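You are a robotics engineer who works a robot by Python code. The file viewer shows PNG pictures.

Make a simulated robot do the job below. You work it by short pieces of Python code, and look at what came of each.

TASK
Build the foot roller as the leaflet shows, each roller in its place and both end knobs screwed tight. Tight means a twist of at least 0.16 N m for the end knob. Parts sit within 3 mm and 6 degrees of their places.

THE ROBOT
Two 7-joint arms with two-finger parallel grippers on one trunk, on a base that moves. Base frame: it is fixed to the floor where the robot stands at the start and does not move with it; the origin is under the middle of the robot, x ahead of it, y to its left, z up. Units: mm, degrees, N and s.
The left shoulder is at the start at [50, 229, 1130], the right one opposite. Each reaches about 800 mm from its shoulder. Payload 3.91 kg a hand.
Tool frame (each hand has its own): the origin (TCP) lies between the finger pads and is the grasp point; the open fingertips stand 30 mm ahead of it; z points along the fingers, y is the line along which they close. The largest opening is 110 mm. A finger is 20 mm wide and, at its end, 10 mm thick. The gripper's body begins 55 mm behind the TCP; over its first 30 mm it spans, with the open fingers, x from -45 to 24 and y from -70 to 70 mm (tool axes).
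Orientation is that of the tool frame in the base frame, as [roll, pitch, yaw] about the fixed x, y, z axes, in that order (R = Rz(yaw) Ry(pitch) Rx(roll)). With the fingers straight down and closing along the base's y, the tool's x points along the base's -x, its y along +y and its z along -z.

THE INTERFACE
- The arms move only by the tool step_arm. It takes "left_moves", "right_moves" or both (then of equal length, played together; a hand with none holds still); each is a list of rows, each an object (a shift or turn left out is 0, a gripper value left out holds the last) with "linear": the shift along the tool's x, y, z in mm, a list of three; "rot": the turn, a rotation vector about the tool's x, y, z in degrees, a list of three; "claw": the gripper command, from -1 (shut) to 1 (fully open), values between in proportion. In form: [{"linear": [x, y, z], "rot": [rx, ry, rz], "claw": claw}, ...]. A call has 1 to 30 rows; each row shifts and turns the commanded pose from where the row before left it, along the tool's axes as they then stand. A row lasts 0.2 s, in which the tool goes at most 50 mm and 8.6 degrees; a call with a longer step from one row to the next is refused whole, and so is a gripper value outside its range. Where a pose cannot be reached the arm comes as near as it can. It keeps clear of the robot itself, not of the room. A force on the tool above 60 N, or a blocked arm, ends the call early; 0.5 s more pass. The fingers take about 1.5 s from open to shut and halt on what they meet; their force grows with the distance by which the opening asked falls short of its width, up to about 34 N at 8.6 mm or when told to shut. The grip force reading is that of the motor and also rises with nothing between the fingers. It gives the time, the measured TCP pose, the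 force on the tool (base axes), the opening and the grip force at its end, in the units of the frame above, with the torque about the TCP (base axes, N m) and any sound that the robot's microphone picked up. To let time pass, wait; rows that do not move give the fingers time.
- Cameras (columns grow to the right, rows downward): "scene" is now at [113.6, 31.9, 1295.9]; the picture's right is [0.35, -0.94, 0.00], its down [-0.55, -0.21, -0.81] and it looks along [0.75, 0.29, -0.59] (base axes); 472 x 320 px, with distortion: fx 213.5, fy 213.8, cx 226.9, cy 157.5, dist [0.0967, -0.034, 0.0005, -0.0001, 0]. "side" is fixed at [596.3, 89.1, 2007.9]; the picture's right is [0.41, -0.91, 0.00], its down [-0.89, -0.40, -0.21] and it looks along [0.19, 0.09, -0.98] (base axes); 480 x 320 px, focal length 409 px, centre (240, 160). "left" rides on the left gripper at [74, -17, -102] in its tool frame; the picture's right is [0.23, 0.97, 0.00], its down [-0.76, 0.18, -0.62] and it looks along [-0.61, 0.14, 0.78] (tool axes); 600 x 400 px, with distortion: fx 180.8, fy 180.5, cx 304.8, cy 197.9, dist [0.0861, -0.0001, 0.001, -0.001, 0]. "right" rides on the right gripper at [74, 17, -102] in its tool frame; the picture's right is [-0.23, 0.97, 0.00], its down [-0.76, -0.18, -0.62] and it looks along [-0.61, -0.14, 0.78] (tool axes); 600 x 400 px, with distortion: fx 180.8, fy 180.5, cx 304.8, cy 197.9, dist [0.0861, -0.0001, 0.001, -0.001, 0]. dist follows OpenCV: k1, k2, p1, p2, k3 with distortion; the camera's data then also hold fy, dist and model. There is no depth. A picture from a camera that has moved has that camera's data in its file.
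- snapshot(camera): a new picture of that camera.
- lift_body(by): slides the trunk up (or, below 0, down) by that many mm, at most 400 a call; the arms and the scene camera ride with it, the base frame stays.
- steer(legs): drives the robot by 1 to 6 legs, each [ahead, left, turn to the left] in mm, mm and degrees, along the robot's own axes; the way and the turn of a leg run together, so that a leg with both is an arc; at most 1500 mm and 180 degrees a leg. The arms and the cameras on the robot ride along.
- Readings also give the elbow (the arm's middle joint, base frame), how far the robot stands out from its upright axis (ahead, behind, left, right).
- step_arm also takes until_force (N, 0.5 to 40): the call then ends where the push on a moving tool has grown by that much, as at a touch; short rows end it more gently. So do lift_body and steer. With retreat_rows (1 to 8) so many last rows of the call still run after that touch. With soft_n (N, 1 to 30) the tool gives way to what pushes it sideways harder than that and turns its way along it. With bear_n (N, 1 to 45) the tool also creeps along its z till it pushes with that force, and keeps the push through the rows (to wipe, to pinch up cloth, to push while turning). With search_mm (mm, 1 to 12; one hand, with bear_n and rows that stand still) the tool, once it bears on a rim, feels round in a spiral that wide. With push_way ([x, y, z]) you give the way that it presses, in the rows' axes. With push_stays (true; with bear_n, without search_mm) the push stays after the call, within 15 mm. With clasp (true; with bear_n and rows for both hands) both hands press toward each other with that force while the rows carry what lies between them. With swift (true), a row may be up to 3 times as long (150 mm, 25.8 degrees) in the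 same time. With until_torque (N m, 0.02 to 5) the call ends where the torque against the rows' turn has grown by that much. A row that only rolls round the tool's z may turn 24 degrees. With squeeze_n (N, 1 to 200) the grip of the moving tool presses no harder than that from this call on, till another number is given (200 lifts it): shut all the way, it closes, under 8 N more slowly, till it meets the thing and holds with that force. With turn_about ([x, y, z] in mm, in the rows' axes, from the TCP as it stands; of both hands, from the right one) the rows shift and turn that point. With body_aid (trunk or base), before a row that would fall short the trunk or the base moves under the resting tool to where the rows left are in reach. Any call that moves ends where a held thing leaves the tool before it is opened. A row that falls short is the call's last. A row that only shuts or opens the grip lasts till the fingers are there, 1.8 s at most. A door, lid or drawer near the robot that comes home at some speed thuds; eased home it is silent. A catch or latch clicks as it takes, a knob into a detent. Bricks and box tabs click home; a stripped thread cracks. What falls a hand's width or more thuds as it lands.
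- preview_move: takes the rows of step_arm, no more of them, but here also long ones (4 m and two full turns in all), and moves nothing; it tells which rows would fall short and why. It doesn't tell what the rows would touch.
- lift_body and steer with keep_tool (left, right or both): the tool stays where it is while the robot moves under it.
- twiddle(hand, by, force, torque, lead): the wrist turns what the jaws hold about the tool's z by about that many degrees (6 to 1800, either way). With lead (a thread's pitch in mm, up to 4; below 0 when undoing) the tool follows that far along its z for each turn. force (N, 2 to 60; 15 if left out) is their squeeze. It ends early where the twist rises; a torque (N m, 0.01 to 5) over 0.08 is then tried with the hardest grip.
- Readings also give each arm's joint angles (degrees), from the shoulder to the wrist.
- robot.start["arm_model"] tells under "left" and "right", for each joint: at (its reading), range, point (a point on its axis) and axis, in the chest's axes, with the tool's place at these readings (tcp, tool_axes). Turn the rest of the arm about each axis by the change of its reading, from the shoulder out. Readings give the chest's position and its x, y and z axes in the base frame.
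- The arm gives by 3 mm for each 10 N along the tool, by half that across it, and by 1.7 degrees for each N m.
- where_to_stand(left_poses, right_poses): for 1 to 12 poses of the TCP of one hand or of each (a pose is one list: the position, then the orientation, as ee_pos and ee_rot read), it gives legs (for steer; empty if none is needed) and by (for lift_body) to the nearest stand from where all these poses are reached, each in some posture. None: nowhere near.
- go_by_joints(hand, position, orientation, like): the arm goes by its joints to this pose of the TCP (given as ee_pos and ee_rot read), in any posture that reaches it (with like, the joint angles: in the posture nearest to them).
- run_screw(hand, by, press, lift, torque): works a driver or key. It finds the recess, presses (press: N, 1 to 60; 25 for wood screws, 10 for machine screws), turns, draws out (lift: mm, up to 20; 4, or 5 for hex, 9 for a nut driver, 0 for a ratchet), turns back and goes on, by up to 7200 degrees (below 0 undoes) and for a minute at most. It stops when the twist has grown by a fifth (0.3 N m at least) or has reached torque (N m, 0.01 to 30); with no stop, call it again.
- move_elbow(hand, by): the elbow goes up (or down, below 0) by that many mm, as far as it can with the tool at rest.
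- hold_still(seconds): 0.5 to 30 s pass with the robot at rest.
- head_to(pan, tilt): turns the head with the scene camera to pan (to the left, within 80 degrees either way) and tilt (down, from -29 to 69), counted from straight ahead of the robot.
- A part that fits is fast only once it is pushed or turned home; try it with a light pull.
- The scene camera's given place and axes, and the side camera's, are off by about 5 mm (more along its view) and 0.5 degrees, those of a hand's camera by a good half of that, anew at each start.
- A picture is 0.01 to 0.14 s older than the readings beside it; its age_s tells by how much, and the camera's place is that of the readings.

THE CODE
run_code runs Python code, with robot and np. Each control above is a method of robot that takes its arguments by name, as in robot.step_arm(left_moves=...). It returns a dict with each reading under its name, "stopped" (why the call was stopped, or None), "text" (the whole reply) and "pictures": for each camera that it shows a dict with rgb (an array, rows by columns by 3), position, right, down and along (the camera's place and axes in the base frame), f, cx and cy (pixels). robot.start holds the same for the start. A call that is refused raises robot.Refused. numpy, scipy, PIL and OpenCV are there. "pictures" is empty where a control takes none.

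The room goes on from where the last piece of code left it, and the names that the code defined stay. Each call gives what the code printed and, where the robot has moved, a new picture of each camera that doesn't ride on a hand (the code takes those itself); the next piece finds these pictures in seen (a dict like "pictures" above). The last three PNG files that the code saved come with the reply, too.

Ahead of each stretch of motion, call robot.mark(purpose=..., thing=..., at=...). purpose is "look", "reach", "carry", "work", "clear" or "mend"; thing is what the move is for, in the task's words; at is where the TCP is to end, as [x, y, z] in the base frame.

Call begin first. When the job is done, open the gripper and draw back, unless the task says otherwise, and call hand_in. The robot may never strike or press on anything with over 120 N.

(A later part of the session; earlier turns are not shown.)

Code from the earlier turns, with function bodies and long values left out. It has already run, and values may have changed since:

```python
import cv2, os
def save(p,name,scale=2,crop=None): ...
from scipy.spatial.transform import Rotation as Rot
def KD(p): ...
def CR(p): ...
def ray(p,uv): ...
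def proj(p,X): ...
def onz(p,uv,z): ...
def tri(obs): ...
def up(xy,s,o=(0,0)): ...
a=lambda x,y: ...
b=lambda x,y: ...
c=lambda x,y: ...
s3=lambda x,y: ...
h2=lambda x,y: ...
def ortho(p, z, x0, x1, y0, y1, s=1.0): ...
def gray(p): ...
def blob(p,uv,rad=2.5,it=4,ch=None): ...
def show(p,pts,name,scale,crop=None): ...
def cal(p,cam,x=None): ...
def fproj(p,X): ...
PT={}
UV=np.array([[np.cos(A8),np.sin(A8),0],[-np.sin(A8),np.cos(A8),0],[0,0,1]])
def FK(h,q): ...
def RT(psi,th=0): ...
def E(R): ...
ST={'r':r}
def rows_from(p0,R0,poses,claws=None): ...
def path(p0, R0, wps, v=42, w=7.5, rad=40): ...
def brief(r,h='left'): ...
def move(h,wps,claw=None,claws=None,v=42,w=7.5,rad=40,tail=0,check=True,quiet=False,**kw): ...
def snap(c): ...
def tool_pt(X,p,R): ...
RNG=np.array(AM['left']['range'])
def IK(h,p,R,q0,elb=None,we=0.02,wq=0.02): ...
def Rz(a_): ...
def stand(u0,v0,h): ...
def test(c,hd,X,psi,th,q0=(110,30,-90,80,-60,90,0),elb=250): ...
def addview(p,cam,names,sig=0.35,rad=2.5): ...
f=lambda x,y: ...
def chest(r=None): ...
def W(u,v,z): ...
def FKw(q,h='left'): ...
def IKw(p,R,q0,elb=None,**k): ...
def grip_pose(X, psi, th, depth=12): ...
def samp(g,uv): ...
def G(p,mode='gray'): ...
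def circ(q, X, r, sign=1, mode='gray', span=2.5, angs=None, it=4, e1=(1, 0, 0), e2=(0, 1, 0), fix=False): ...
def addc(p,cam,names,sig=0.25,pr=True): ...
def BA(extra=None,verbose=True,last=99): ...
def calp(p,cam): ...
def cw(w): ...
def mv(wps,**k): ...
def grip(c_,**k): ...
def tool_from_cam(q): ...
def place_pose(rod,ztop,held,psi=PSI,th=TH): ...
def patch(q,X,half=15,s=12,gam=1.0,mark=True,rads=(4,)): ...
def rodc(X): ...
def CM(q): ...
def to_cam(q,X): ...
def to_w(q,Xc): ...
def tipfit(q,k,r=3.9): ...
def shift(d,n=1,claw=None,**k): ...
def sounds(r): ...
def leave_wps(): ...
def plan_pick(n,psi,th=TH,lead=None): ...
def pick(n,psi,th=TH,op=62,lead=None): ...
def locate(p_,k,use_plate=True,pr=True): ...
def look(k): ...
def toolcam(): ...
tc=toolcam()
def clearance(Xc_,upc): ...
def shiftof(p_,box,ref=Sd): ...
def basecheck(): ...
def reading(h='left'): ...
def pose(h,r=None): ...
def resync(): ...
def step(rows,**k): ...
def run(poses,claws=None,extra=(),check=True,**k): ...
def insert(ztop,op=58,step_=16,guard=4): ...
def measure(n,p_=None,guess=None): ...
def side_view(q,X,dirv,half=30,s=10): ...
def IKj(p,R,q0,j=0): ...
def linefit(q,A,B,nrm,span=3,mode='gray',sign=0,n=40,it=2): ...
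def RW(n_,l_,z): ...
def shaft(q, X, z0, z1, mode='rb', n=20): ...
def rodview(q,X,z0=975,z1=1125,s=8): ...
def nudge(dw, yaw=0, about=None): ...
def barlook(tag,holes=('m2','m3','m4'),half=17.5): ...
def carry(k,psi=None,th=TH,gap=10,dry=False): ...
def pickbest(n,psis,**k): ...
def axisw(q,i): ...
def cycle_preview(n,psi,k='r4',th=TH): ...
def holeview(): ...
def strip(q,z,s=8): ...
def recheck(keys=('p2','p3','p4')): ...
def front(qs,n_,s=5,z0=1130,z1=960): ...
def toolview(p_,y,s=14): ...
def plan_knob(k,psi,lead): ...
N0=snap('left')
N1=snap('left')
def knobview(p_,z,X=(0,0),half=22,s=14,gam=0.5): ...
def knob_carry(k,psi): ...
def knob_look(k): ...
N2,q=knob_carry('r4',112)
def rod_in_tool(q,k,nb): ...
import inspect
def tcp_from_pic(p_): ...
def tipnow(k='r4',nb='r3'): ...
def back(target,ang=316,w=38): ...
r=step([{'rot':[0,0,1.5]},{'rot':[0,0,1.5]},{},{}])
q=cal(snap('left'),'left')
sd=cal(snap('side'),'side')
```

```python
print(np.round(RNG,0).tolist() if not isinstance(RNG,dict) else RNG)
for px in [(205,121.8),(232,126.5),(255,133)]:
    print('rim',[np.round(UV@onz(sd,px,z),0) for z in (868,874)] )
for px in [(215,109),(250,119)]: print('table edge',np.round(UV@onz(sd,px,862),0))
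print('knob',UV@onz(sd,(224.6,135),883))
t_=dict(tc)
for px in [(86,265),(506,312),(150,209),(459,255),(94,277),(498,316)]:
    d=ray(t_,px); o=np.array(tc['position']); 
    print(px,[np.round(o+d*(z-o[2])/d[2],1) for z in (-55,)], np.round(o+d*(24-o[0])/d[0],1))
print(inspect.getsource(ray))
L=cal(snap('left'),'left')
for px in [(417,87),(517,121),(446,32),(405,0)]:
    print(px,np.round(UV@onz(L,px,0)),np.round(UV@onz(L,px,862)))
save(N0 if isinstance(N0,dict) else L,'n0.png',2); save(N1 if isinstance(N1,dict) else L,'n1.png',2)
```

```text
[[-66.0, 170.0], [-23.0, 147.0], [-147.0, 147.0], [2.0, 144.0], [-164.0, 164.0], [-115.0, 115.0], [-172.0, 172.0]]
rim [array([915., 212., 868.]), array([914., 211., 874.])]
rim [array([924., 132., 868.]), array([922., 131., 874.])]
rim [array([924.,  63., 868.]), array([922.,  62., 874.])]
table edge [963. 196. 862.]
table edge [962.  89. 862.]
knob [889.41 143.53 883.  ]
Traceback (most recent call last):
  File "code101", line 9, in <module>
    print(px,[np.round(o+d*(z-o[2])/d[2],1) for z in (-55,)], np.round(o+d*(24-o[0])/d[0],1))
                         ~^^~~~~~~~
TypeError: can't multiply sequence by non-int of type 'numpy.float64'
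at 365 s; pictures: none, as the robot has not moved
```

```python
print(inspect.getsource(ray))
t_=dict(tc)
for px in [(86,265),(506,312),(150,209),(459,255),(94,277),(498,316)]:
    o,d=ray(t_,px)
    print(px,np.round(o+d*(-55-o[2])/d[2],1), np.round(o+d*(24-o[0])/d[0],1))
L=cal(snap('left'),'left')
for px in [(417,87),(517,121),(446,32),(405,0)]:
    print(px,np.round(UV@onz(L,px,0)),np.round(UV@onz(L,px,862)))
print(type(N0),type(N1))
save(N0 if isinstance(N0,dict) else L,'n0.png',2)
```

```text
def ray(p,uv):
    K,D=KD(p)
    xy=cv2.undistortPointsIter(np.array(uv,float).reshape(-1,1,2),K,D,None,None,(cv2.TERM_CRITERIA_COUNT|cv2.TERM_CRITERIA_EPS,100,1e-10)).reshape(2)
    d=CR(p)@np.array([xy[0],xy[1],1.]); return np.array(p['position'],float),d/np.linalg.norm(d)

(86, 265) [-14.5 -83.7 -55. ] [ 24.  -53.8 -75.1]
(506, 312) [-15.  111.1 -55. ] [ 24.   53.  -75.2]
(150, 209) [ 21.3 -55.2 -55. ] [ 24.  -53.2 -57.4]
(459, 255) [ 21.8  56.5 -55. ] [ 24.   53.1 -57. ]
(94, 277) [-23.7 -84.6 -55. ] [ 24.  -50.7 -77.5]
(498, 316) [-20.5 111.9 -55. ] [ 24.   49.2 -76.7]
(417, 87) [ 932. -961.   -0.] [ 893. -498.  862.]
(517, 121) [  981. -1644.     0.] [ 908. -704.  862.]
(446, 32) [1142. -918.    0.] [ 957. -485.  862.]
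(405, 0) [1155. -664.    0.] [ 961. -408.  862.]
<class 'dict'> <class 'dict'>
at 365 s; pictures: n0.png
```

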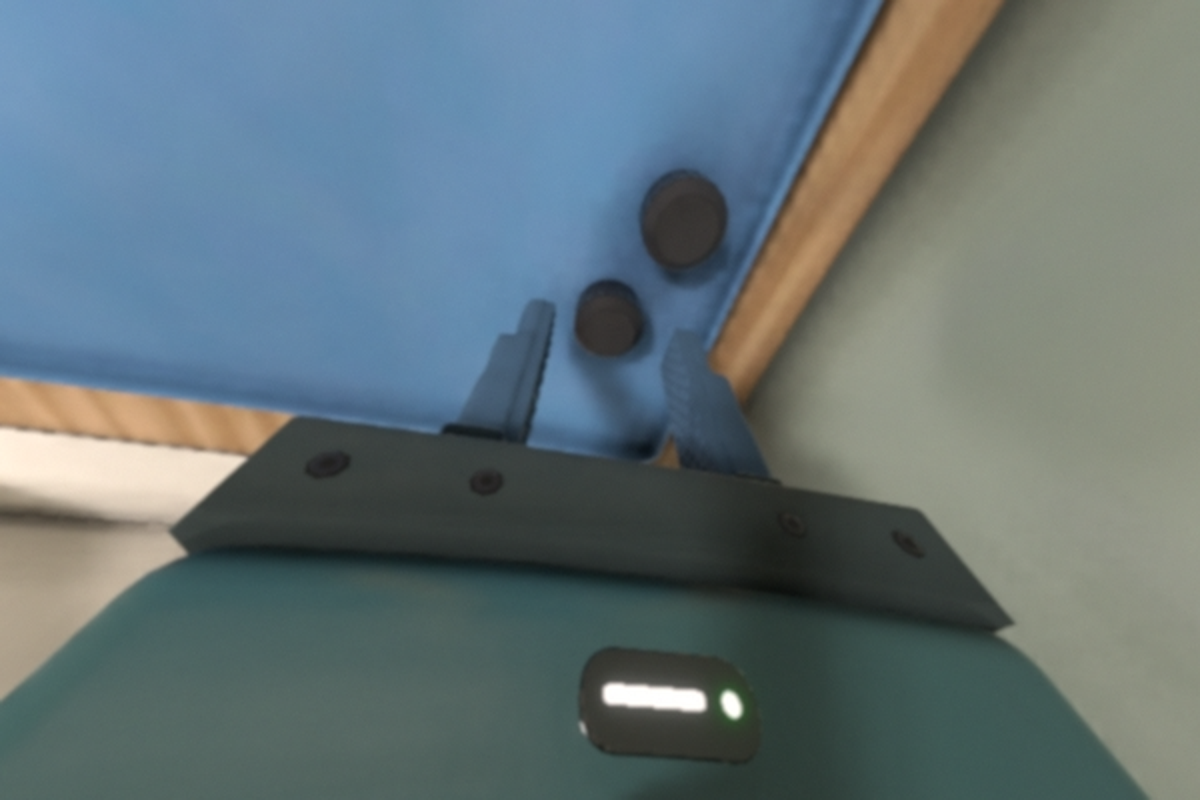

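```python
resync(); p0,R0=pose('left'); a0=np.degrees(np.arctan2(R0[1,0],R0[0,0])); psi=-161.0
f=lambda s:RT(a0+(psi-a0)*s,0); Rg=RT(psi,0); pg=PT['K1']+[0,0,15]; u=UV@p0; print(u,a0)
wps=[(p0+[0,0,42],f(0.06)),(W(792,-110,1182),f(0.40)),(W(800,70,1120),f(0.70)),(pg+W(-25,-5,100),f(0.96)),(pg+[0,0,25],Rg)]
ps=path(p0,R0,wps,v=44,w=8.3,rad=45); print(len(ps))
rows=[{'claw':cw(46)}]+rows_from(p0,R0,ps)
print(robot.preview_move(left_moves=rows)['text'][:600])
qq=np.array(ST['r']['left_joint angles'],float)
for p,R in ps:
    o=IKw(p,R,qq); qq=o[0]
    body=[UV@(p+R@np.array(c)) for c in [(-45,55,-55),(-45,-55,-55),(24,55,-55),(24,-55,-55),(100,-17,-102)]]
    print(np.round(UV@p),round(E(R)[2]),np.round(qq).astype(int).tolist(),round(float(o[1]),1),'umax',round(max(b[0] for b in body)))
```

```text
[ 807.9  -325.91 1136.1 ] 17.0
24
every row is in reach
[ 808. -326. 1154.] 13 [95, 7, -87, 35, -90, 96, 60] 0.0 umax 907
[ 807. -317. 1176.] 4 [97, 9, -87, 38, -89, 98, 53] 0.0 umax 908
[ 805. -291. 1179.] -4 [97, 16, -86, 48, -89, 99, 48] 0.0 umax 907
[ 803. -262. 1179.] -12 [97, 23, -86, 57, -88, 99, 42] 0.0 umax 903
[ 801. -233. 1180.] -20 [97, 29, -86, 64, -88, 99, 35] 0.0 umax 897
[ 799. -204. 1180.] -28 [97, 34, -85, 70, -88, 100, 28] 0.0 umax 890
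[ 797. -175. 1181.] -36 [97, 40, -85, 75, -87, 100, 20] 0.0 umax 881
[ 795. -147. 1181.] -44 [97, 45, -85, 79, -87, 101, 11] 0.0 umax 870
[ 793. -118. 1179.] -52 [97, 49, -85, 83, -87, 101, 2] 0.0 umax 858
[ 793.  -90. 1174.] -60 [96, 54, -85, 85, -87, 101, -8] 0.0 umax 853
[ 794.  -63. 1166.] -68 [95, 58, -85, 87, -88, 100, -19] 0.0 umax 853
[ 795.  -36. 1156.] -76 [94, 62, -85, 89, -88, 99, -29] 0.0 umax 852
[ 797.   -8. 1147.] -84 [93, 66, -85, 90, -89, 98, -41] 0.0 umax 853
[ 798.   19. 1138.] -92 [93, 70, -86, 90, -89, 97, -52] 0.0 umax 860
[ 800.   45. 1127.] -100 [92, 73, -86, 90, -90, 95, -64] 0.0 umax 866
[ 805.   67. 1113.] -109 [90, 75, -87, 88, -90, 93, -75] 0.0 umax 874
[ 814.   83. 1096.] -117 [88, 76, -88, 86, -90, 91, -87] 0.0 umax 884
[ 825.   96. 1075.] -125 [86, 75, -89, 82, -91, 87, -98] 0.0 umax 896
[ 837.  109. 1054.] -133 [84, 74, -90, 77, -90, 84, -110] 0.0 umax 906
[ 849.  121. 1033.] -141 [82, 72, -91, 72, -90, 81, -122] 0.0 umax 916
[ 860.  132. 1011.] -149 [79, 70, -91, 66, -89, 78, -133] 0.0 umax 923
[873. 141. 982.] -155 [76, 67, -91, 58, -87, 75, -144] 0.0 umax 931
[887. 145. 942.] -159 [71, 60, -91, 46, -84, 71, -154] 0.0 umax 943
[893. 146. 923.] -161 [69, 57, -91, 40, -83, 69, -159] 0.0 umax 947
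at 365 s; pictures: scene, side
```

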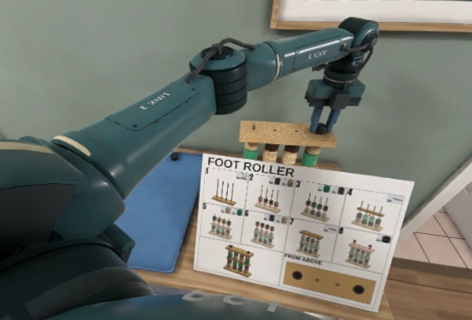

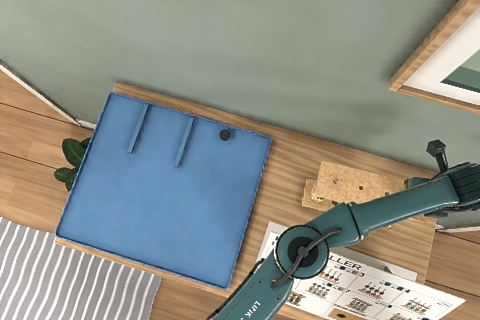

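```python
robot.mark(purpose='clear',thing='end knob',at=p0.tolist())
r=step([{'claw':cw(46)}]); resync()
p0,R0=pose('left')
ps=path(p0,R0,wps,v=44,w=8.3,rad=45)
robot.mark(purpose='reach',thing='end knob',at=pg.tolist())
r=run(ps)
N5=snap('left'); q=cal(N5,'left'); save(q,'l.png',2)
Xk=to_w(tc,to_cam(q,PT['K1'])); print('knob top expected in tool',Xk)
save(knobview(N5,Xk[2]),'kv.png',1)
s=snap('scene'); save(s,'s.png',6,(230,100,350,180))
```

```text
t 367.2 None [844.1, -210.6, 1139.9] [179.9, 0.5, 16.4] F [0.6, 0.3, 0.0] w 46.4 q [94, 8, -88, 36, -90, 95, 64] elbz 1306.0  | read-cmd [-1.3 -0.3  3.8] [-0.1, -0.03, -0.6]
t 373.1 None [863.7, 269.4, 923.1] [180.0, 0.2, -161.0] F [0.2, -0.1, -0.2] w 46.4 q [69, 57, -91, 39, -83, 69, -159] elbz 1217.9  | read-cmd [ 0.   0.6 -0.2] [0.07, -0.19, 0.0]
knob top expected in tool [-0.55 -1.38 38.8 ]
at 373 s; pictures: scene, side, l.png, kv.png, s.png
```

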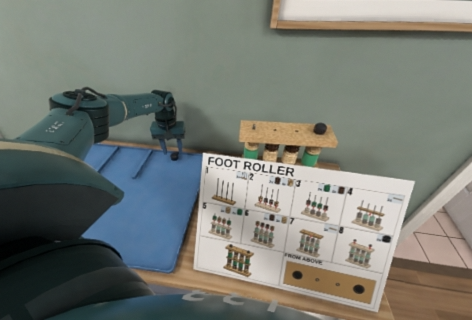

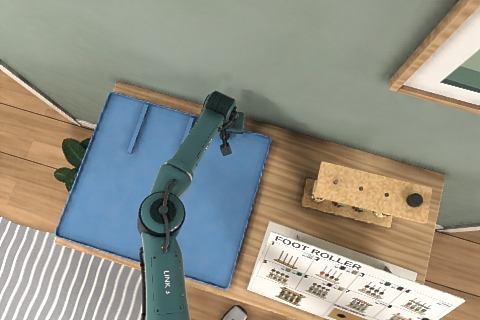

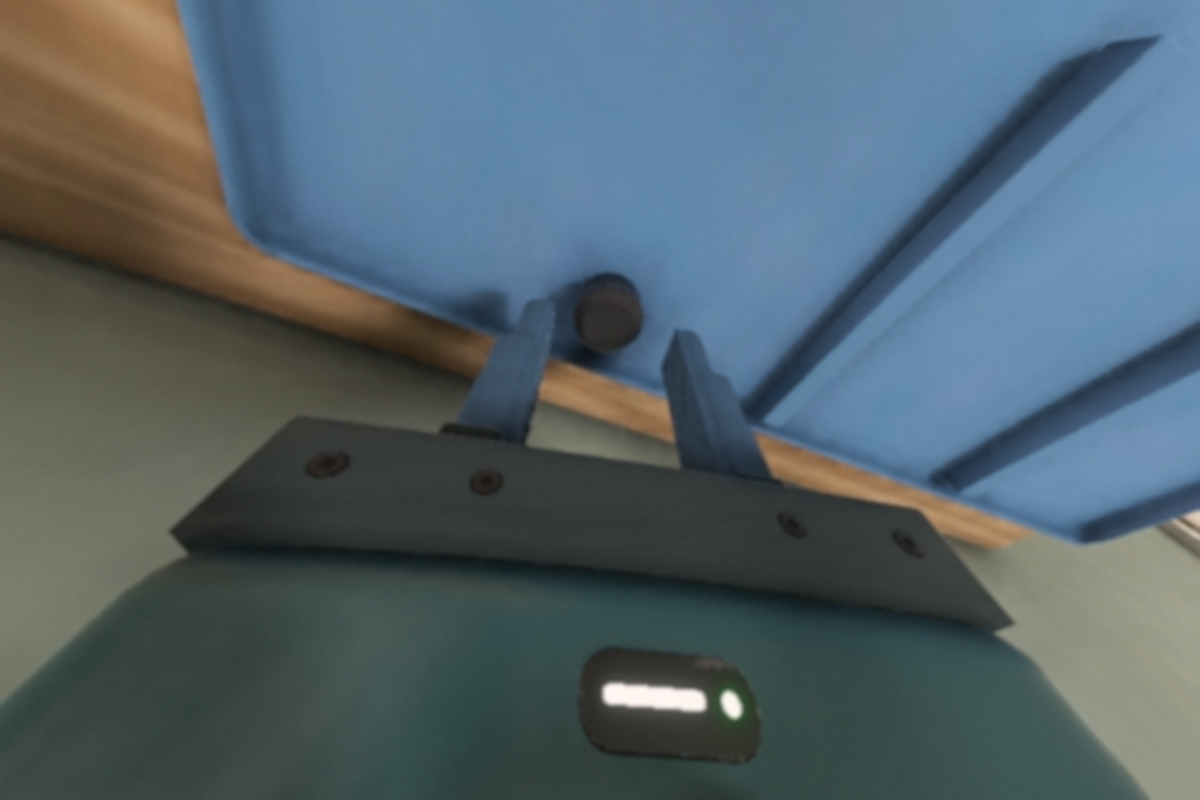

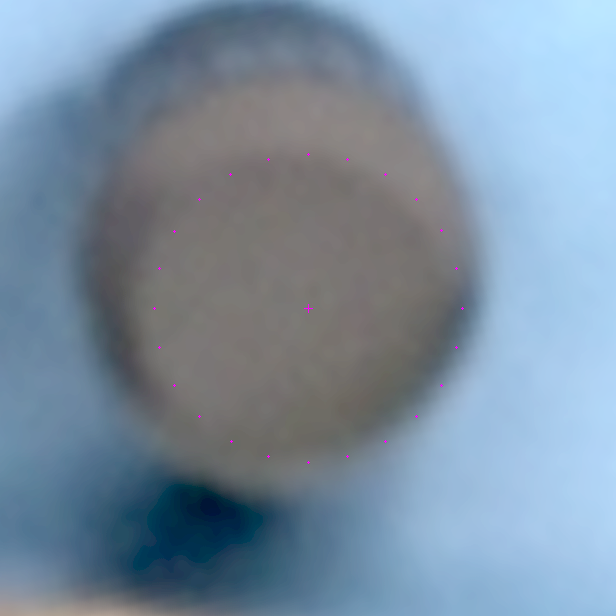

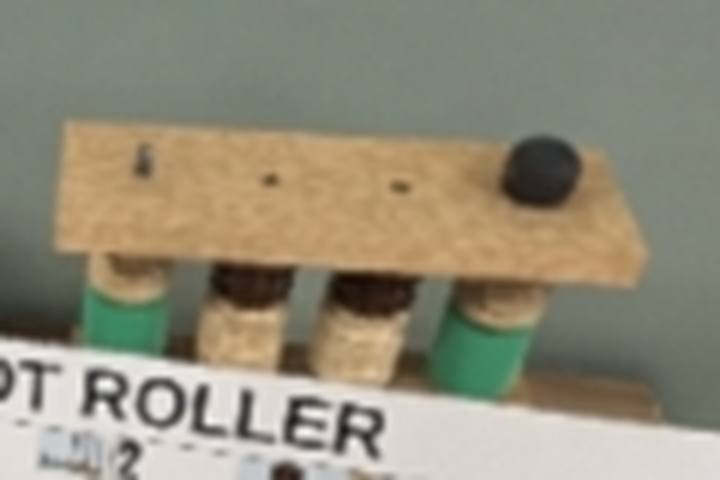

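```python
robot.mark(purpose='reach',thing='end knob',at=[863.2,270.9,898.8])
r=step([{'linear':[0.3,-1.5,11],'claw':cw(42)},{'linear':[0,-0.2,9]},{'linear':[0,0,4.3]},{'claw':-1}],squeeze_n=200)
print(r['left_grip_force'])
N6=snap('left'); save(N6,'l.png',5,(250,110,370,210)); save(knobview(N6,15),'kv.png',1)
```

```text
t 374.8 None [864.1, 267.7, 899.3] [180.0, 0.2, -161.0] F [0.0, 0.3, 0.3] w 28.2 q [66, 53, -91, 34, -81, 67, -162] elbz 1201.3  | read-cmd [0.09 0.29 0.4 ] [0.03, -0.09, 0.0]
34.6
at 375 s; pictures: scene, side, l.png, kv.png
```

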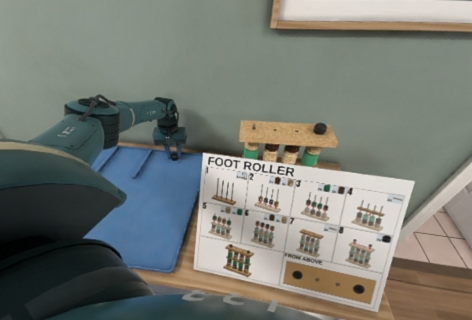

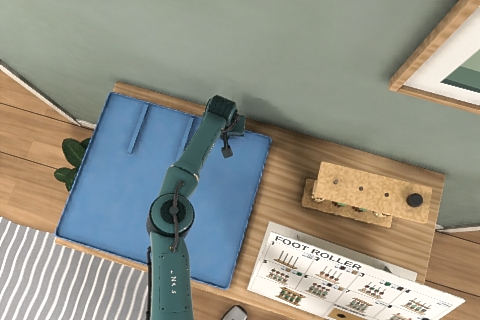

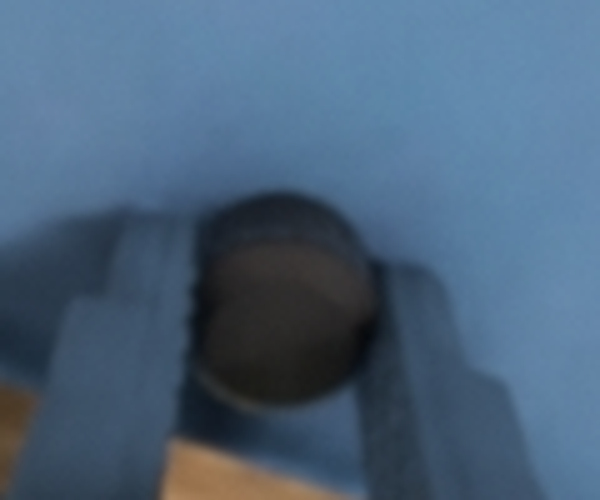

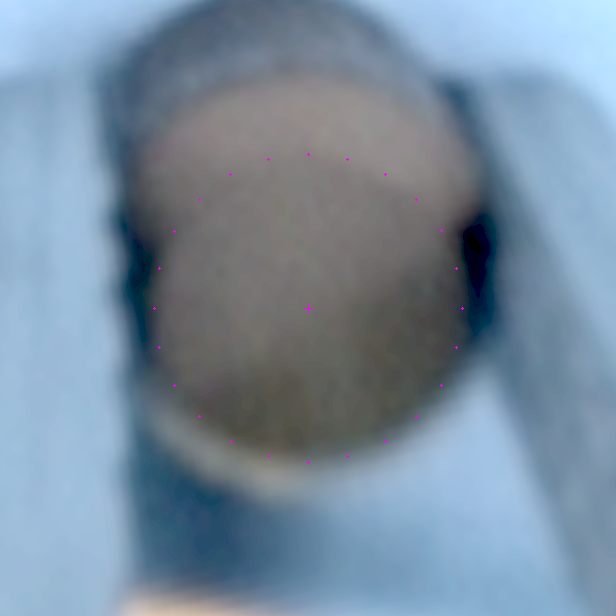

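```python
p0,R0=pose('left'); a0=np.degrees(np.arctan2(R0[1,0],R0[0,0])); psi=44.0; print(a0)
f=lambda s:RT(a0+(psi-a0)*s,0); Rn=RT(psi,0); pn=PT['r1']+[0,0,35+44]
wps=[(p0+W(-6,0,35),f(0.02)),(W(845,120,1040),f(0.24)),(W(805,20,1170),f(0.58)),(pn+[0,0,6]+W(0,25,0),f(0.92)),(pn,Rn)]
ps=path(p0,R0,wps,v=40,w=8.3,rad=50); print(len(ps))
qq=np.array(ST['r']['left_joint angles'],float)
for p,R in ps:
    o=IKw(p,R,qq); qq=o[0]
    body=[UV@(p+R@np.array(c)) for c in [(-45,55,-55),(-45,-55,-55),(24,55,-55),(24,-55,-55),(100,-17,-102)]]
    print(np.round(UV@p),round(E(R)[2]),np.round(qq).astype(int).tolist(),round(float(o[1]),1),'umax',round(max(b[0] for b in body)))
    assert max(b[0] for b in body)<950
robot.mark(purpose='carry',thing='end knob',at=(PT['r1']+[0,0,30]).tolist())
r=run(ps)
N7,q=knob_look('r1')
out=rod_in_tool(q,'r1','r2')
```

```text
-161.00000000000003
27
[889. 145. 920.] -159 [69, 57, -91, 41, -83, 69, -156] 0.0 umax 946
[882. 142. 946.] -152 [72, 62, -92, 49, -85, 71, -145] 0.0 umax 943
[875. 138. 965.] -144 [74, 65, -92, 55, -86, 73, -134] 0.0 umax 940
[867. 133. 984.] -136 [76, 67, -91, 61, -88, 75, -123] 0.0 umax 936
[ 860.  129. 1002.] -128 [78, 69, -91, 65, -89, 77, -112] 0.0 umax 931
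[ 853.  123. 1021.] -120 [80, 71, -91, 69, -89, 80, -102] 0.0 umax 924
[ 847.  115. 1038.] -112 [82, 72, -90, 73, -90, 82, -91] 0.0 umax 917
[ 841.  107. 1054.] -104 [84, 73, -89, 75, -90, 85, -81] 0.0 umax 909
[ 836.   97. 1070.] -96 [86, 73, -89, 78, -91, 87, -71] 0.0 umax 900
[ 831.   85. 1085.] -88 [87, 73, -88, 80, -91, 89, -61] 0.0 umax 890
[ 827.   74. 1100.] -80 [89, 72, -87, 82, -91, 92, -51] 0.0 umax 883
[ 822.   63. 1115.] -72 [90, 72, -86, 83, -90, 94, -40] 0.0 umax 880
[ 817.   51. 1130.] -64 [92, 71, -86, 84, -90, 96, -30] 0.0 umax 877
[ 813.   39. 1144.] -56 [93, 70, -85, 85, -90, 98, -20] 0.0 umax 873
[ 810.   25. 1156.] -48 [94, 68, -85, 86, -89, 100, -10] 0.0 umax 880
[ 807.   11. 1165.] -40 [95, 67, -84, 86, -89, 101, 0] 0.0 umax 887
[ 805.   -3. 1172.] -32 [96, 65, -84, 86, -88, 101, 10] 0.0 umax 893
[ 804.  -19. 1177.] -24 [97, 63, -84, 86, -88, 102, 20] 0.0 umax 898
[ 803.  -36. 1180.] -16 [97, 60, -84, 85, -88, 102, 29] 0.0 umax 901
[ 802.  -52. 1184.] -8 [97, 58, -84, 84, -87, 102, 39] 0.0 umax 903
[ 802.  -69. 1187.] 0 [97, 55, -84, 83, -87, 103, 49] 0.0 umax 903
[ 801.  -86. 1190.] 8 [98, 53, -84, 82, -87, 103, 58] 0.0 umax 901
[ 801. -103. 1193.] 16 [98, 50, -84, 81, -87, 103, 67] 0.0 umax 897
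[ 800. -120. 1196.] 24 [98, 48, -84, 79, -87, 103, 76] 0.0 umax 891
[ 800. -134. 1196.] 32 [98, 45, -85, 78, -87, 102, 85] 0.0 umax 884
[ 800. -146. 1193.] 40 [98, 43, -85, 76, -87, 102, 94] 0.0 umax 875
[ 800. -152. 1192.] 44 [98, 43, -85, 76, -87, 102, 98] 0.0 umax 871
t 380.7 None [815.8, -40.1, 1190.6] [-179.9, 0.1, 43.8] F [-0.6, -0.1, -0.4] w 28.2 q [98, 42, -84, 75, -87, 102, 97] elbz 1318.8  | read-cmd [ 2.57 -1.4  -0.94] [0.0, 0.14, -0.2]
hole r2 [-1.16 -1.28  2.97] 4.32 0.4
foot r1 [ -1.14   0.76 -11.54] from neighbour [ -1.44  -1.35 -11.54] 0.09
edge -40.5 (np.float64(-1.42), np.float64(0.73), 0.39, 40)
edge 40.5 (np.float64(-1.99), np.float64(0.12), 0.29, 40)
tip in tool [array([-1.91, -0.17, 78.19]), array([-0.24, -1.48, 78.18])]
at 381 s; pictures: scene, side, b.png, a.png
```

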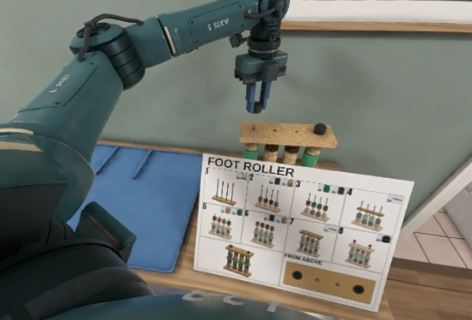

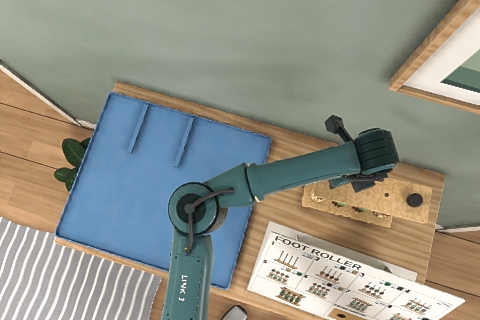

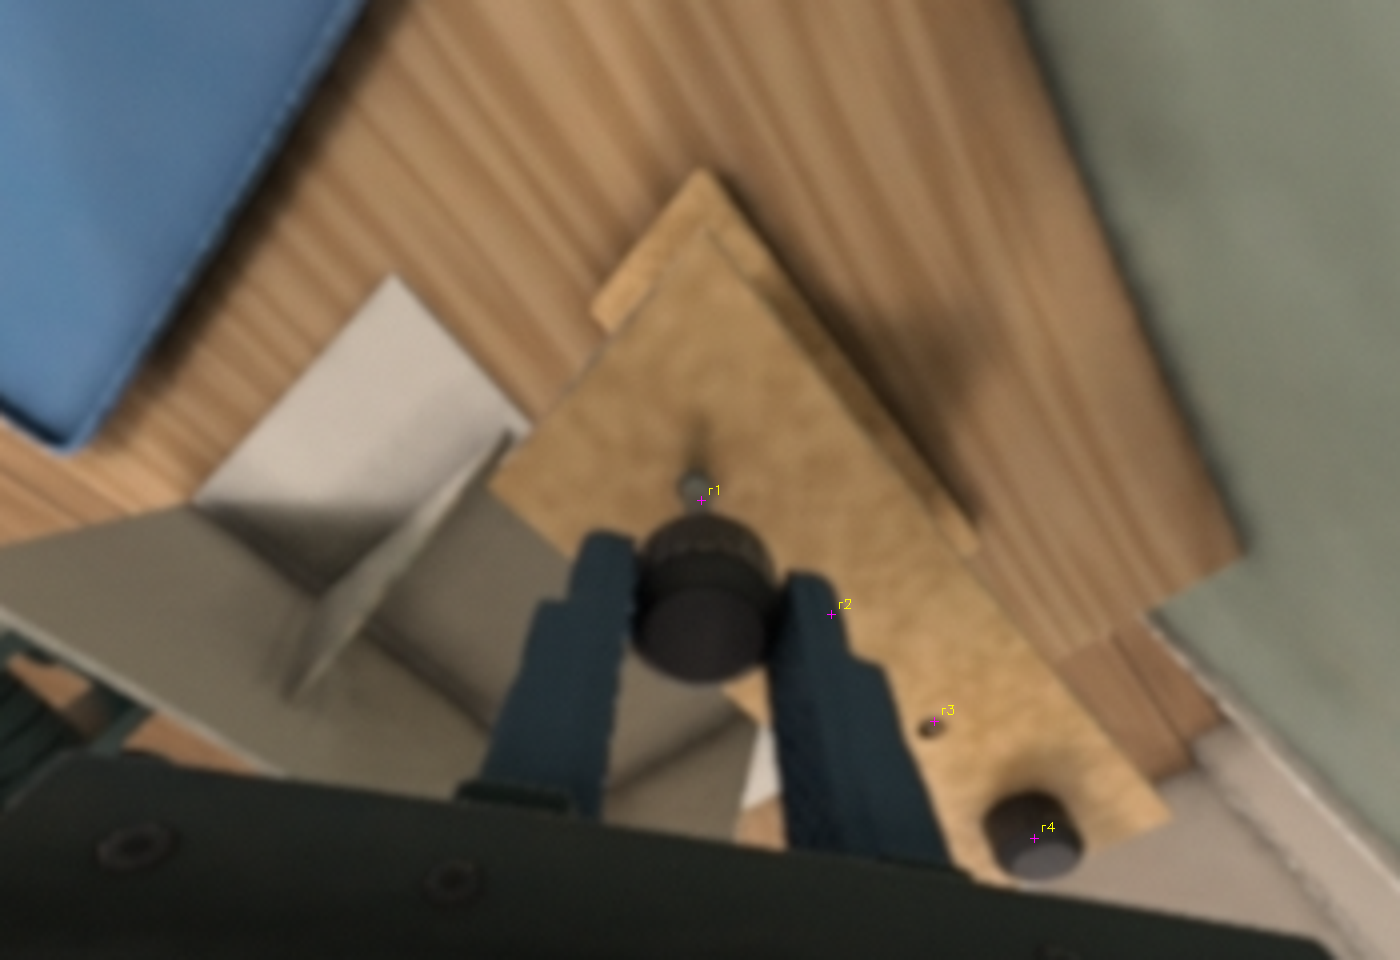

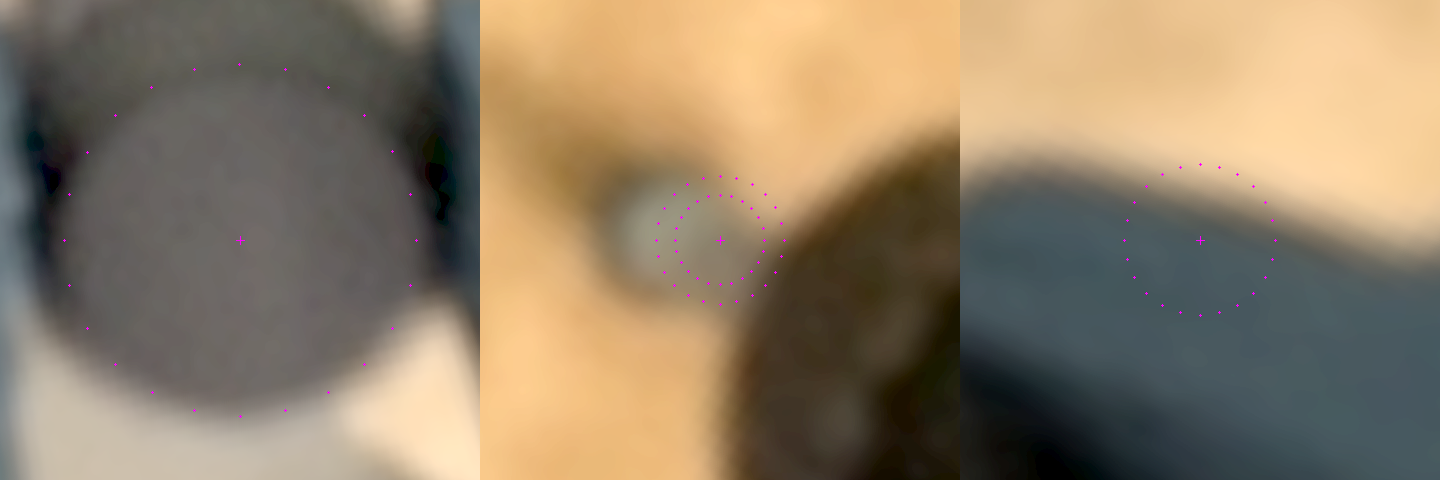

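```python
res=[]
for i in range(4):
    p_=snap('left'); q=cal(p_,'left')
    X3,r3_,e3=circ(q,np.r_[PT['r3'][:2]+[-1.5,0.5],1101],4.6,span=2.5)
    d=q['position']-PT['r1']; a0=np.degrees(np.arctan2(d[1],d[0]))
    Xf,r_,e=circ(q,np.r_[PT['r1'][:2]+[-1.1,0.7],1101],4.5,1,'gray',2,np.arange(-85,86,8)+a0,fix=True)
    Xg,rg,eg=circ(q,np.r_[PT['r1'][:2]+[-1.1,0.7],1101],4.5,1,'gray',2,np.arange(-90,91,8)+a0)
    print('r3',(X3-PT['r3'])[:2],round(r3_,2),'foot',(Xf-PT['r1'])[:2],'free',(Xg-PT['r1'])[:2],round(rg,2),'dist',round(np.linalg.norm(X3-Xf),2),'tool',to_w(tc,to_cam(q,Xf)),to_w(tc,to_cam(q,Xg)))
    res.append(p_['rgb'].astype(float))
pa=dict(p_); pa['rgb']=np.mean(res,0).astype('u1')
def kv2(pa,z,X,r,half=12,s=24):
    im=knobview(pa,z,X,half,s,0.8); c0=int(half*s)
    for rr in r:
        for an in np.radians(np.arange(0,360,15)): cv2.circle(im,(int(c0+rr*s*np.cos(an)),int(c0+rr*s*np.sin(an))),1,(0,255,255),-1)
    return im
save(np.hstack([kv2(pa,89.7,(-0.2,-1.5),(4.6,)),kv2(pa,78.2,(-0.2,-1.5),(2.8,4))]),'a.png',1)
save(np.hstack([kv2(pa,35,(-0.3,0),(15,),20,14),kv2(N2 if isinstance(N2,dict) else pa,35,(-0.3,0),(15,),20,14)]),'b.png',1)
print(pose('left')[0],reading()[0],E(pose('left')[1]))
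```

```text
r3 [-1.78  0.16] 4.61 foot [-0.79  1.03] free [-1.89 -0.39] 5.44 dist 116.89 tool [ 0.26 -1.41 89.72] [-1.51 -1.15 89.73]
r3 [-1.79  0.21] 4.55 foot [-1.21  0.78] free [-1.54  0.31] 4.92 dist 116.66 tool [-0.22 -1.52 89.72] [-0.78 -1.4  89.72]
r3 [-1.86  0.17] 4.56 foot [-1.32  0.78] free [-1.61  0.11] 5.12 dist 116.71 tool [-0.3  -1.59 89.72] [-0.97 -1.31 89.72]
r3 [-1.83  0.12] 4.57 foot [-1.22  0.8 ] free [-1.47  0.44] 4.83 dist 116.77 tool [-0.21 -1.54 89.72] [-0.64 -1.45 89.72]
[ 813.87  -39.05 1191.3 ] [ 815.8  -40.1 1190.6] [-179.97496729409747, 0.02496726318983913, 43.9499836613199]
at 381 s; pictures: a.png, b.png
```

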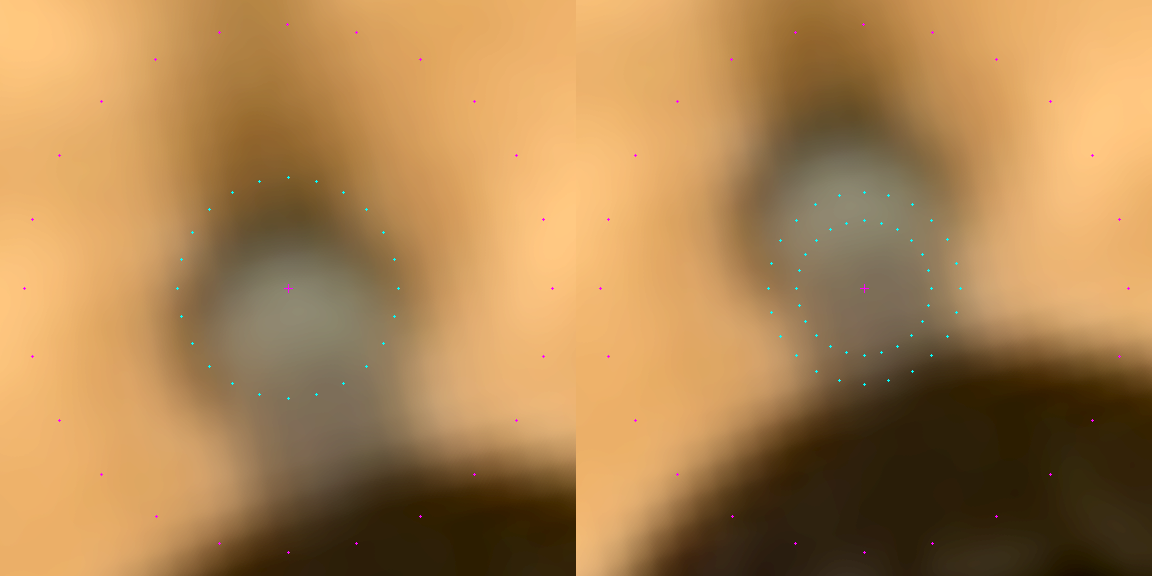

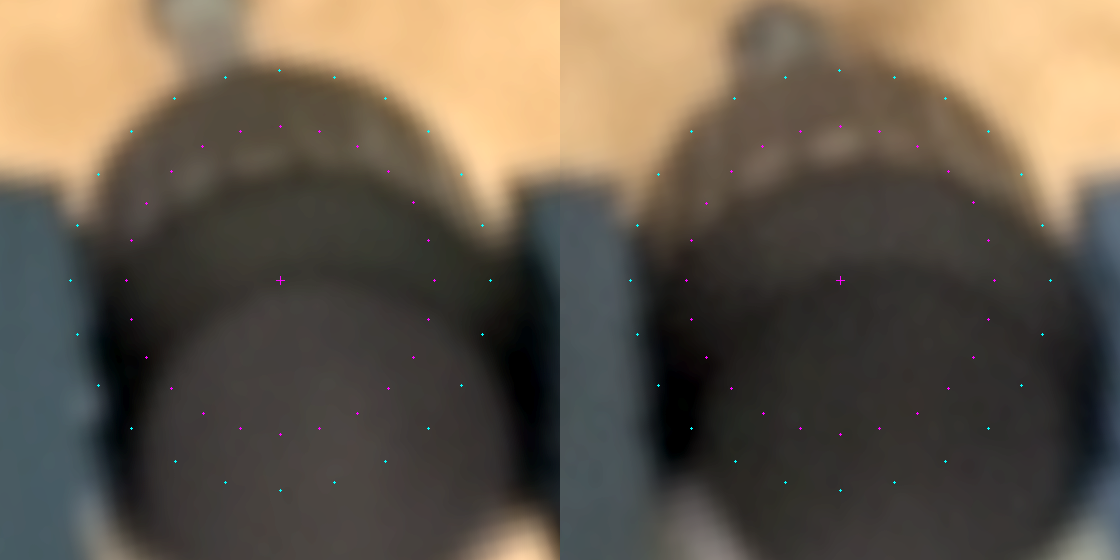

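```python
robot.mark(purpose='carry',thing='end knob',at=(PT['r1']+[0,0,29]).tolist())
r=step([{'linear':[-0.4,-0.8,12]},{'linear':[-0.3,-0.6,17]},{'linear':[0,0,10]}])
r=step([{} for _ in range(7)],bear_n=4)
print(r['text'][:260])
p_=snap('left'); print(p_['position']); save(p_,'l.png',5,(250,110,400,230))
```

```text
t 381.6 None [813.6, -40.2, 1151.4] [-179.9, 0.1, 43.8] F [0.4, -0.3, -0.3] w 28.2 q [94, 44, -85, 78, -89, 98, 98] elbz 1302.2  | read-cmd [ 1.23 -1.67 -0.9 ] [0.0, 0.11, -0.15]
t 383.3 None [812.3, -40.4, 1142.2] [-179.9, 0.3, 43.7] F [-2.3, -2.3, 0.0] w 28.2 q [93, 44, -86, 78, -89, 96, 98] elbz 1299.9 
time: 383.3
left_ee_pos: [812.3, -40.4, 1142.2]
left_ee_rot: [-179.9, 0.3, 43.7]
left_ft_force: [-2.3, -2.3, 0.0]
left_mean force: [-0.86, -0.85, 0.31]
left_ft_torque: [-0.11, 0.02, 0.02]
left_width: 28.2
left_grip_force: 34.1
left_joint angles: [92.7, 43.9, -
[ 853.5   24.5 1243.7]
at 383 s; pictures: scene, side, l.png
```

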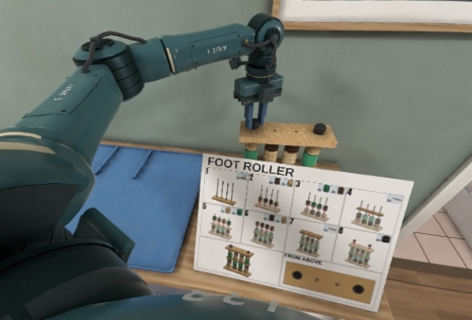

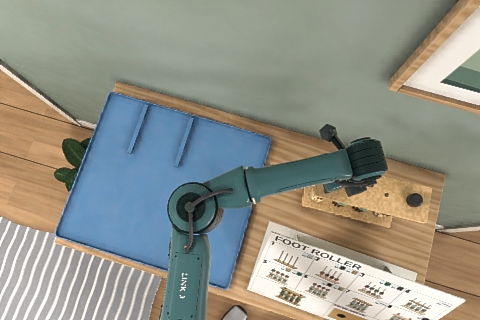

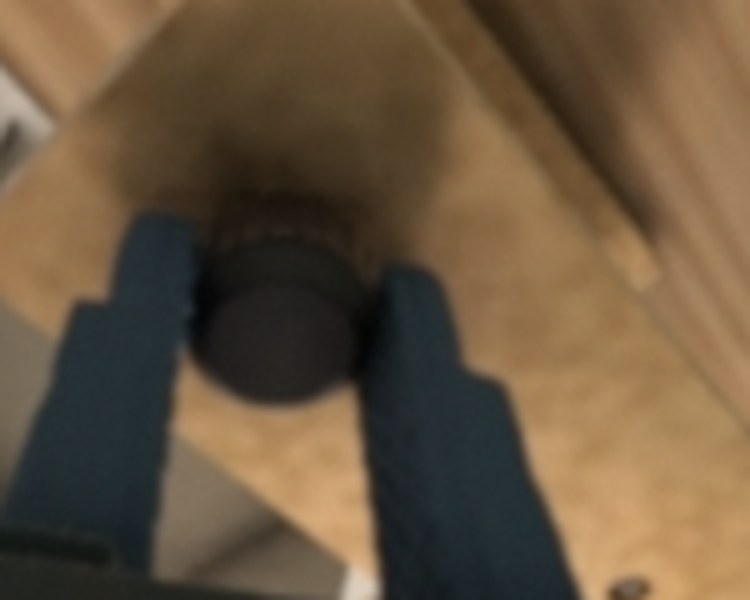

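```python
resync(); p0,R0=pose('left'); d=R0.T@np.array([-0.45,-0.45,0])
rows=[{'linear':[d[0],d[1],0]},{},{'rot':[0,0,12]}]+[{'rot':[0,0,23.3]} for _ in range(10)]+[{'rot':[0,0,12]}]
print(robot.preview_move(left_moves=rows)['text'][:300])
robot.mark(purpose='work',thing='end knob',at=[812,-40.6,1139])
r=step(rows,bear_n=4,until_torque=0.15)
print(r['text'][:260])
p_=snap('left'); print(p_['position']); save(p_,'l.png',2); save(knobview(p_,15),'kv.png',1)
```

```text
every row is in reach
t 387.8 None [813.6, -39.7, 1141.0] [-179.9, 0.1, 147.2] F [1.5, -1.5, 2.5] w 28.2 q [90, 44, -82, 78, -91, 98, -159] elbz 1289.5 
time: 387.8
left_ee_pos: [813.6, -39.7, 1141.0]
left_ee_rot: [-179.9, 0.1, 147.2]
left_ft_force: [1.5, -1.5, 2.5]
left_ft_torque: [0.03, -0.11, 0.04]
left_width: 28.2
left_grip_force: 33.6
left_joint angles: [90.5, 43.8, -82.3, 78.1, -91.3, 97.8, -158.6]
left_
[ 743.6  -13.9 1244. ]
at 388 s; pictures: scene, side, l.png, kv.png
```

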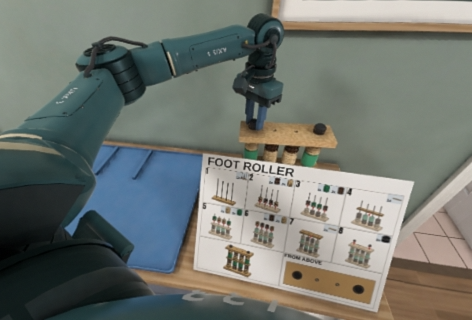

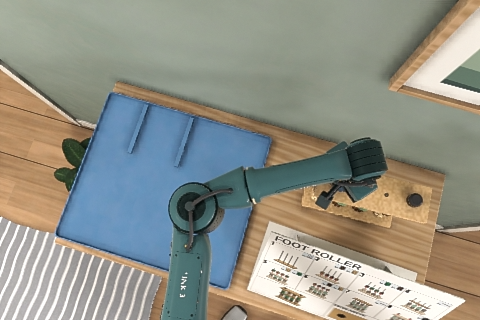

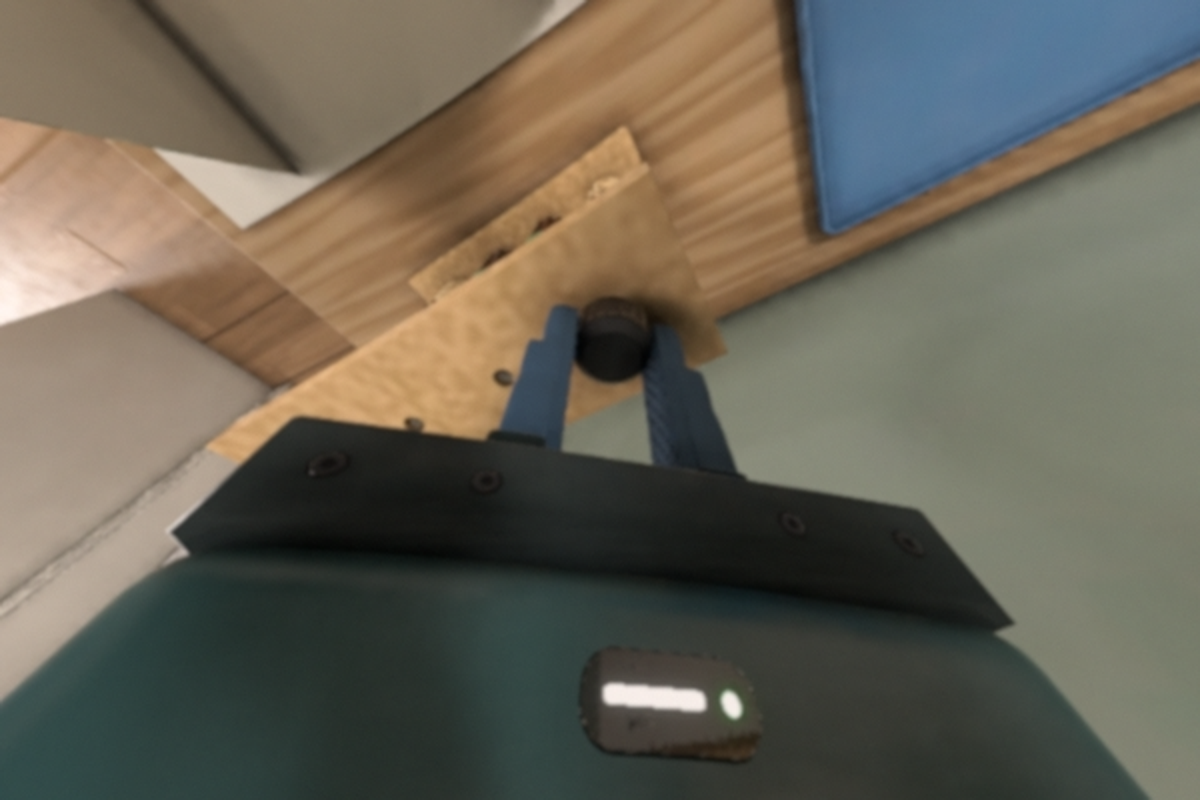

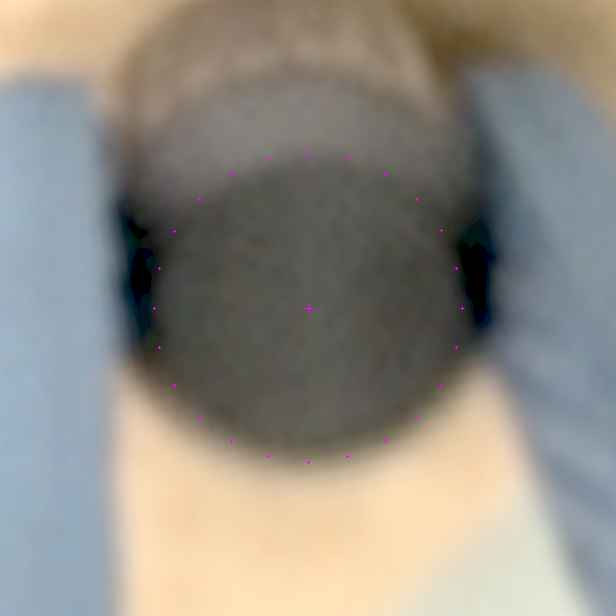

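```python
robot.mark(purpose='work',thing='end knob',at=[813.6,-39.8,1140.5])
r=back([813.7,-39.9,1141.0],ang=320)
p_=snap('left'); print(p_['position']); save(knobview(p_,15),'kv.png',1)
```

```text
t 392.2 None [812.7, -40.3, 1138.8] [-179.9, -0.5, 107.1] F [-0.4, -0.3, 0.8] w 38.3 q [88, 43, -79, 78, -93, 100, 161] elbz 1282.0  | read-cmd [-1.  -0.4 -2.2] [0.49, 0.25, -0.1]
[ 775.    26.4 1241. ]
at 392 s; pictures: scene, side, kv.png
```

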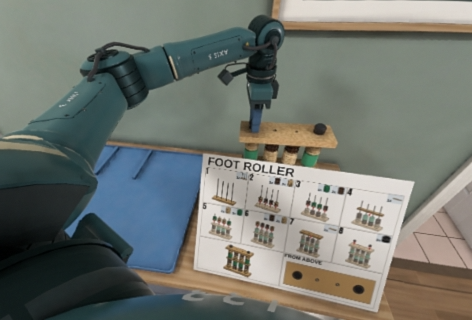

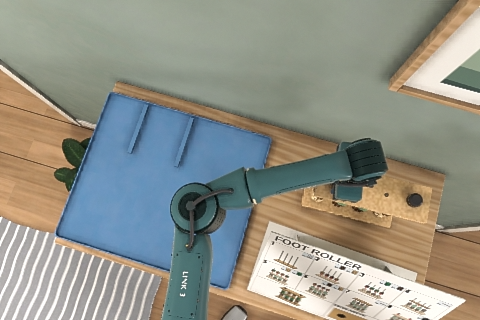

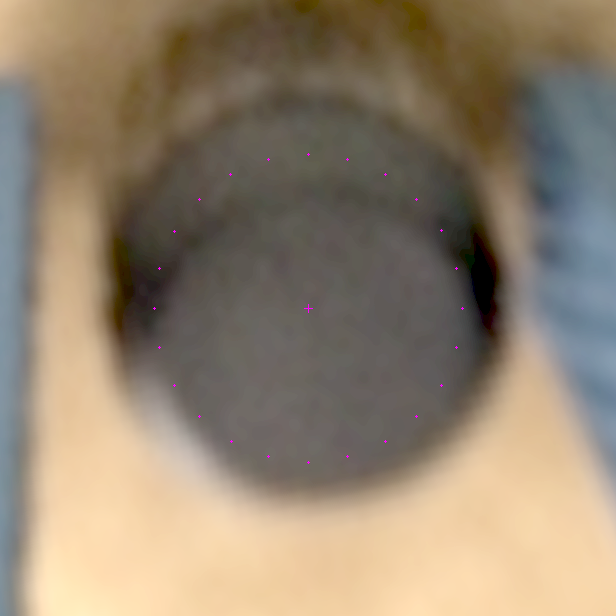

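```python
def fwd(ang=320,per=20,up=0,bear=3,tq=0.1,sq=18,dxy=(0,0)):
    resync(); p0,R0=pose('left'); a0=np.degrees(np.arctan2(R0[1,0],R0[0,0]))
    fix=Rot.from_matrix(R0.T@RT(a0,0)).as_rotvec(degrees=True)*0.6
    n=int(np.ceil((ang-16)/per))
    rows=[{'linear':[dxy[0],dxy[1],-up],'rot':fix.tolist(),'claw':cw(33)},{'claw':-1},{'rot':[0,0,9]}]+[{'rot':[0,0,(ang-16)/n]} for _ in range(n)]+[{'rot':[0,0,7]}]
    pv=robot.preview_move(left_moves=rows); assert 'every row is in reach' in pv['text'],pv['text']
    r=step(rows,bear_n=bear,until_torque=tq,squeeze_n=sq); print(r['text'][:220]); return r
robot.mark(purpose='work',thing='end knob',at=[813,-40,1138])
r=fwd(320,21,up=2.5)
p_=snap('left'); print(p_['position']); save(knobview(p_,15),'kv.png',1)
```

```text
t 394.9 stopped in row 6 (left hand): the torque grew by the amount asked; the commanded pose is now the measured one [813.0, -40.0, 1139.0] [-179.9, 0.1, 64.6] F [-0.1, 0.7, 0.0] w 28.8 q [88, 44, -79, 78, -93, 100, 119] elbz 1279.3 
time: 394.9
left_ee_pos: [813.0, -40.0, 1139.0]
left_ee_rot: [-179.9, 0.1, 64.6]
left_ft_force: [-0.1, 0.7, 0.0]
left_ft_torque: [-0.01, 0.01, -0.04]
left_width: 28.8
left_grip_force: 16.2
left_joint angles: [88.1, 43.5,
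[ 828.8   35.9 1242.3]
at 395 s; pictures: scene, side, kv.png
```

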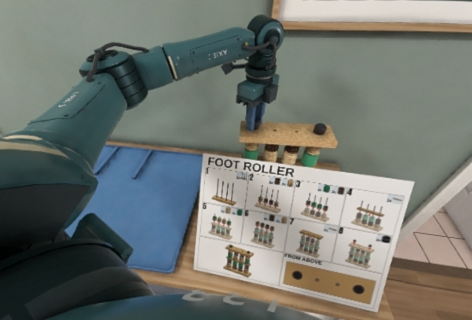

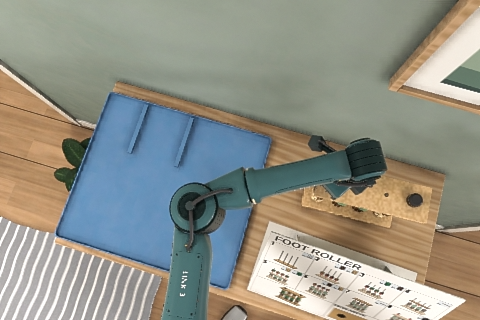

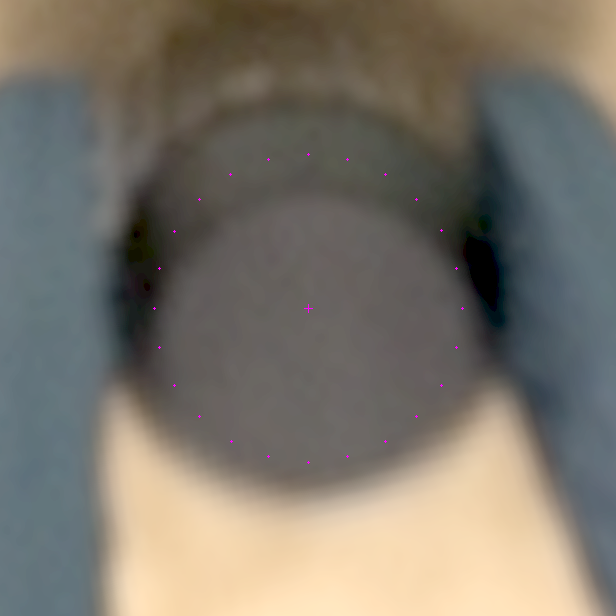

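```python
r=step([{'rot':[0,0,5]} for _ in range(6)],bear_n=3,until_torque=0.15)
print(r['text'][:220])
```

```text
t 396.7 None [813.0, -40.1, 1138.9] [-179.9, 0.0, 34.7] F [0.5, 0.7, 2.9] w 28.8 q [88, 44, -79, 78, -93, 99, 89] elbz 1279.3 
time: 396.7
left_ee_pos: [813.0, -40.1, 1138.9]
left_ee_rot: [-179.9, 0.0, 34.7]
left_ft_force: [0.5, 0.7, 2.9]
left_ft_torque: [0.01, 0.05, 0.02]
left_width: 28.8
left_grip_force: 16.7
left_joint angles: [88.1, 43.5, -7
at 397 s; pictures: scene, side
```

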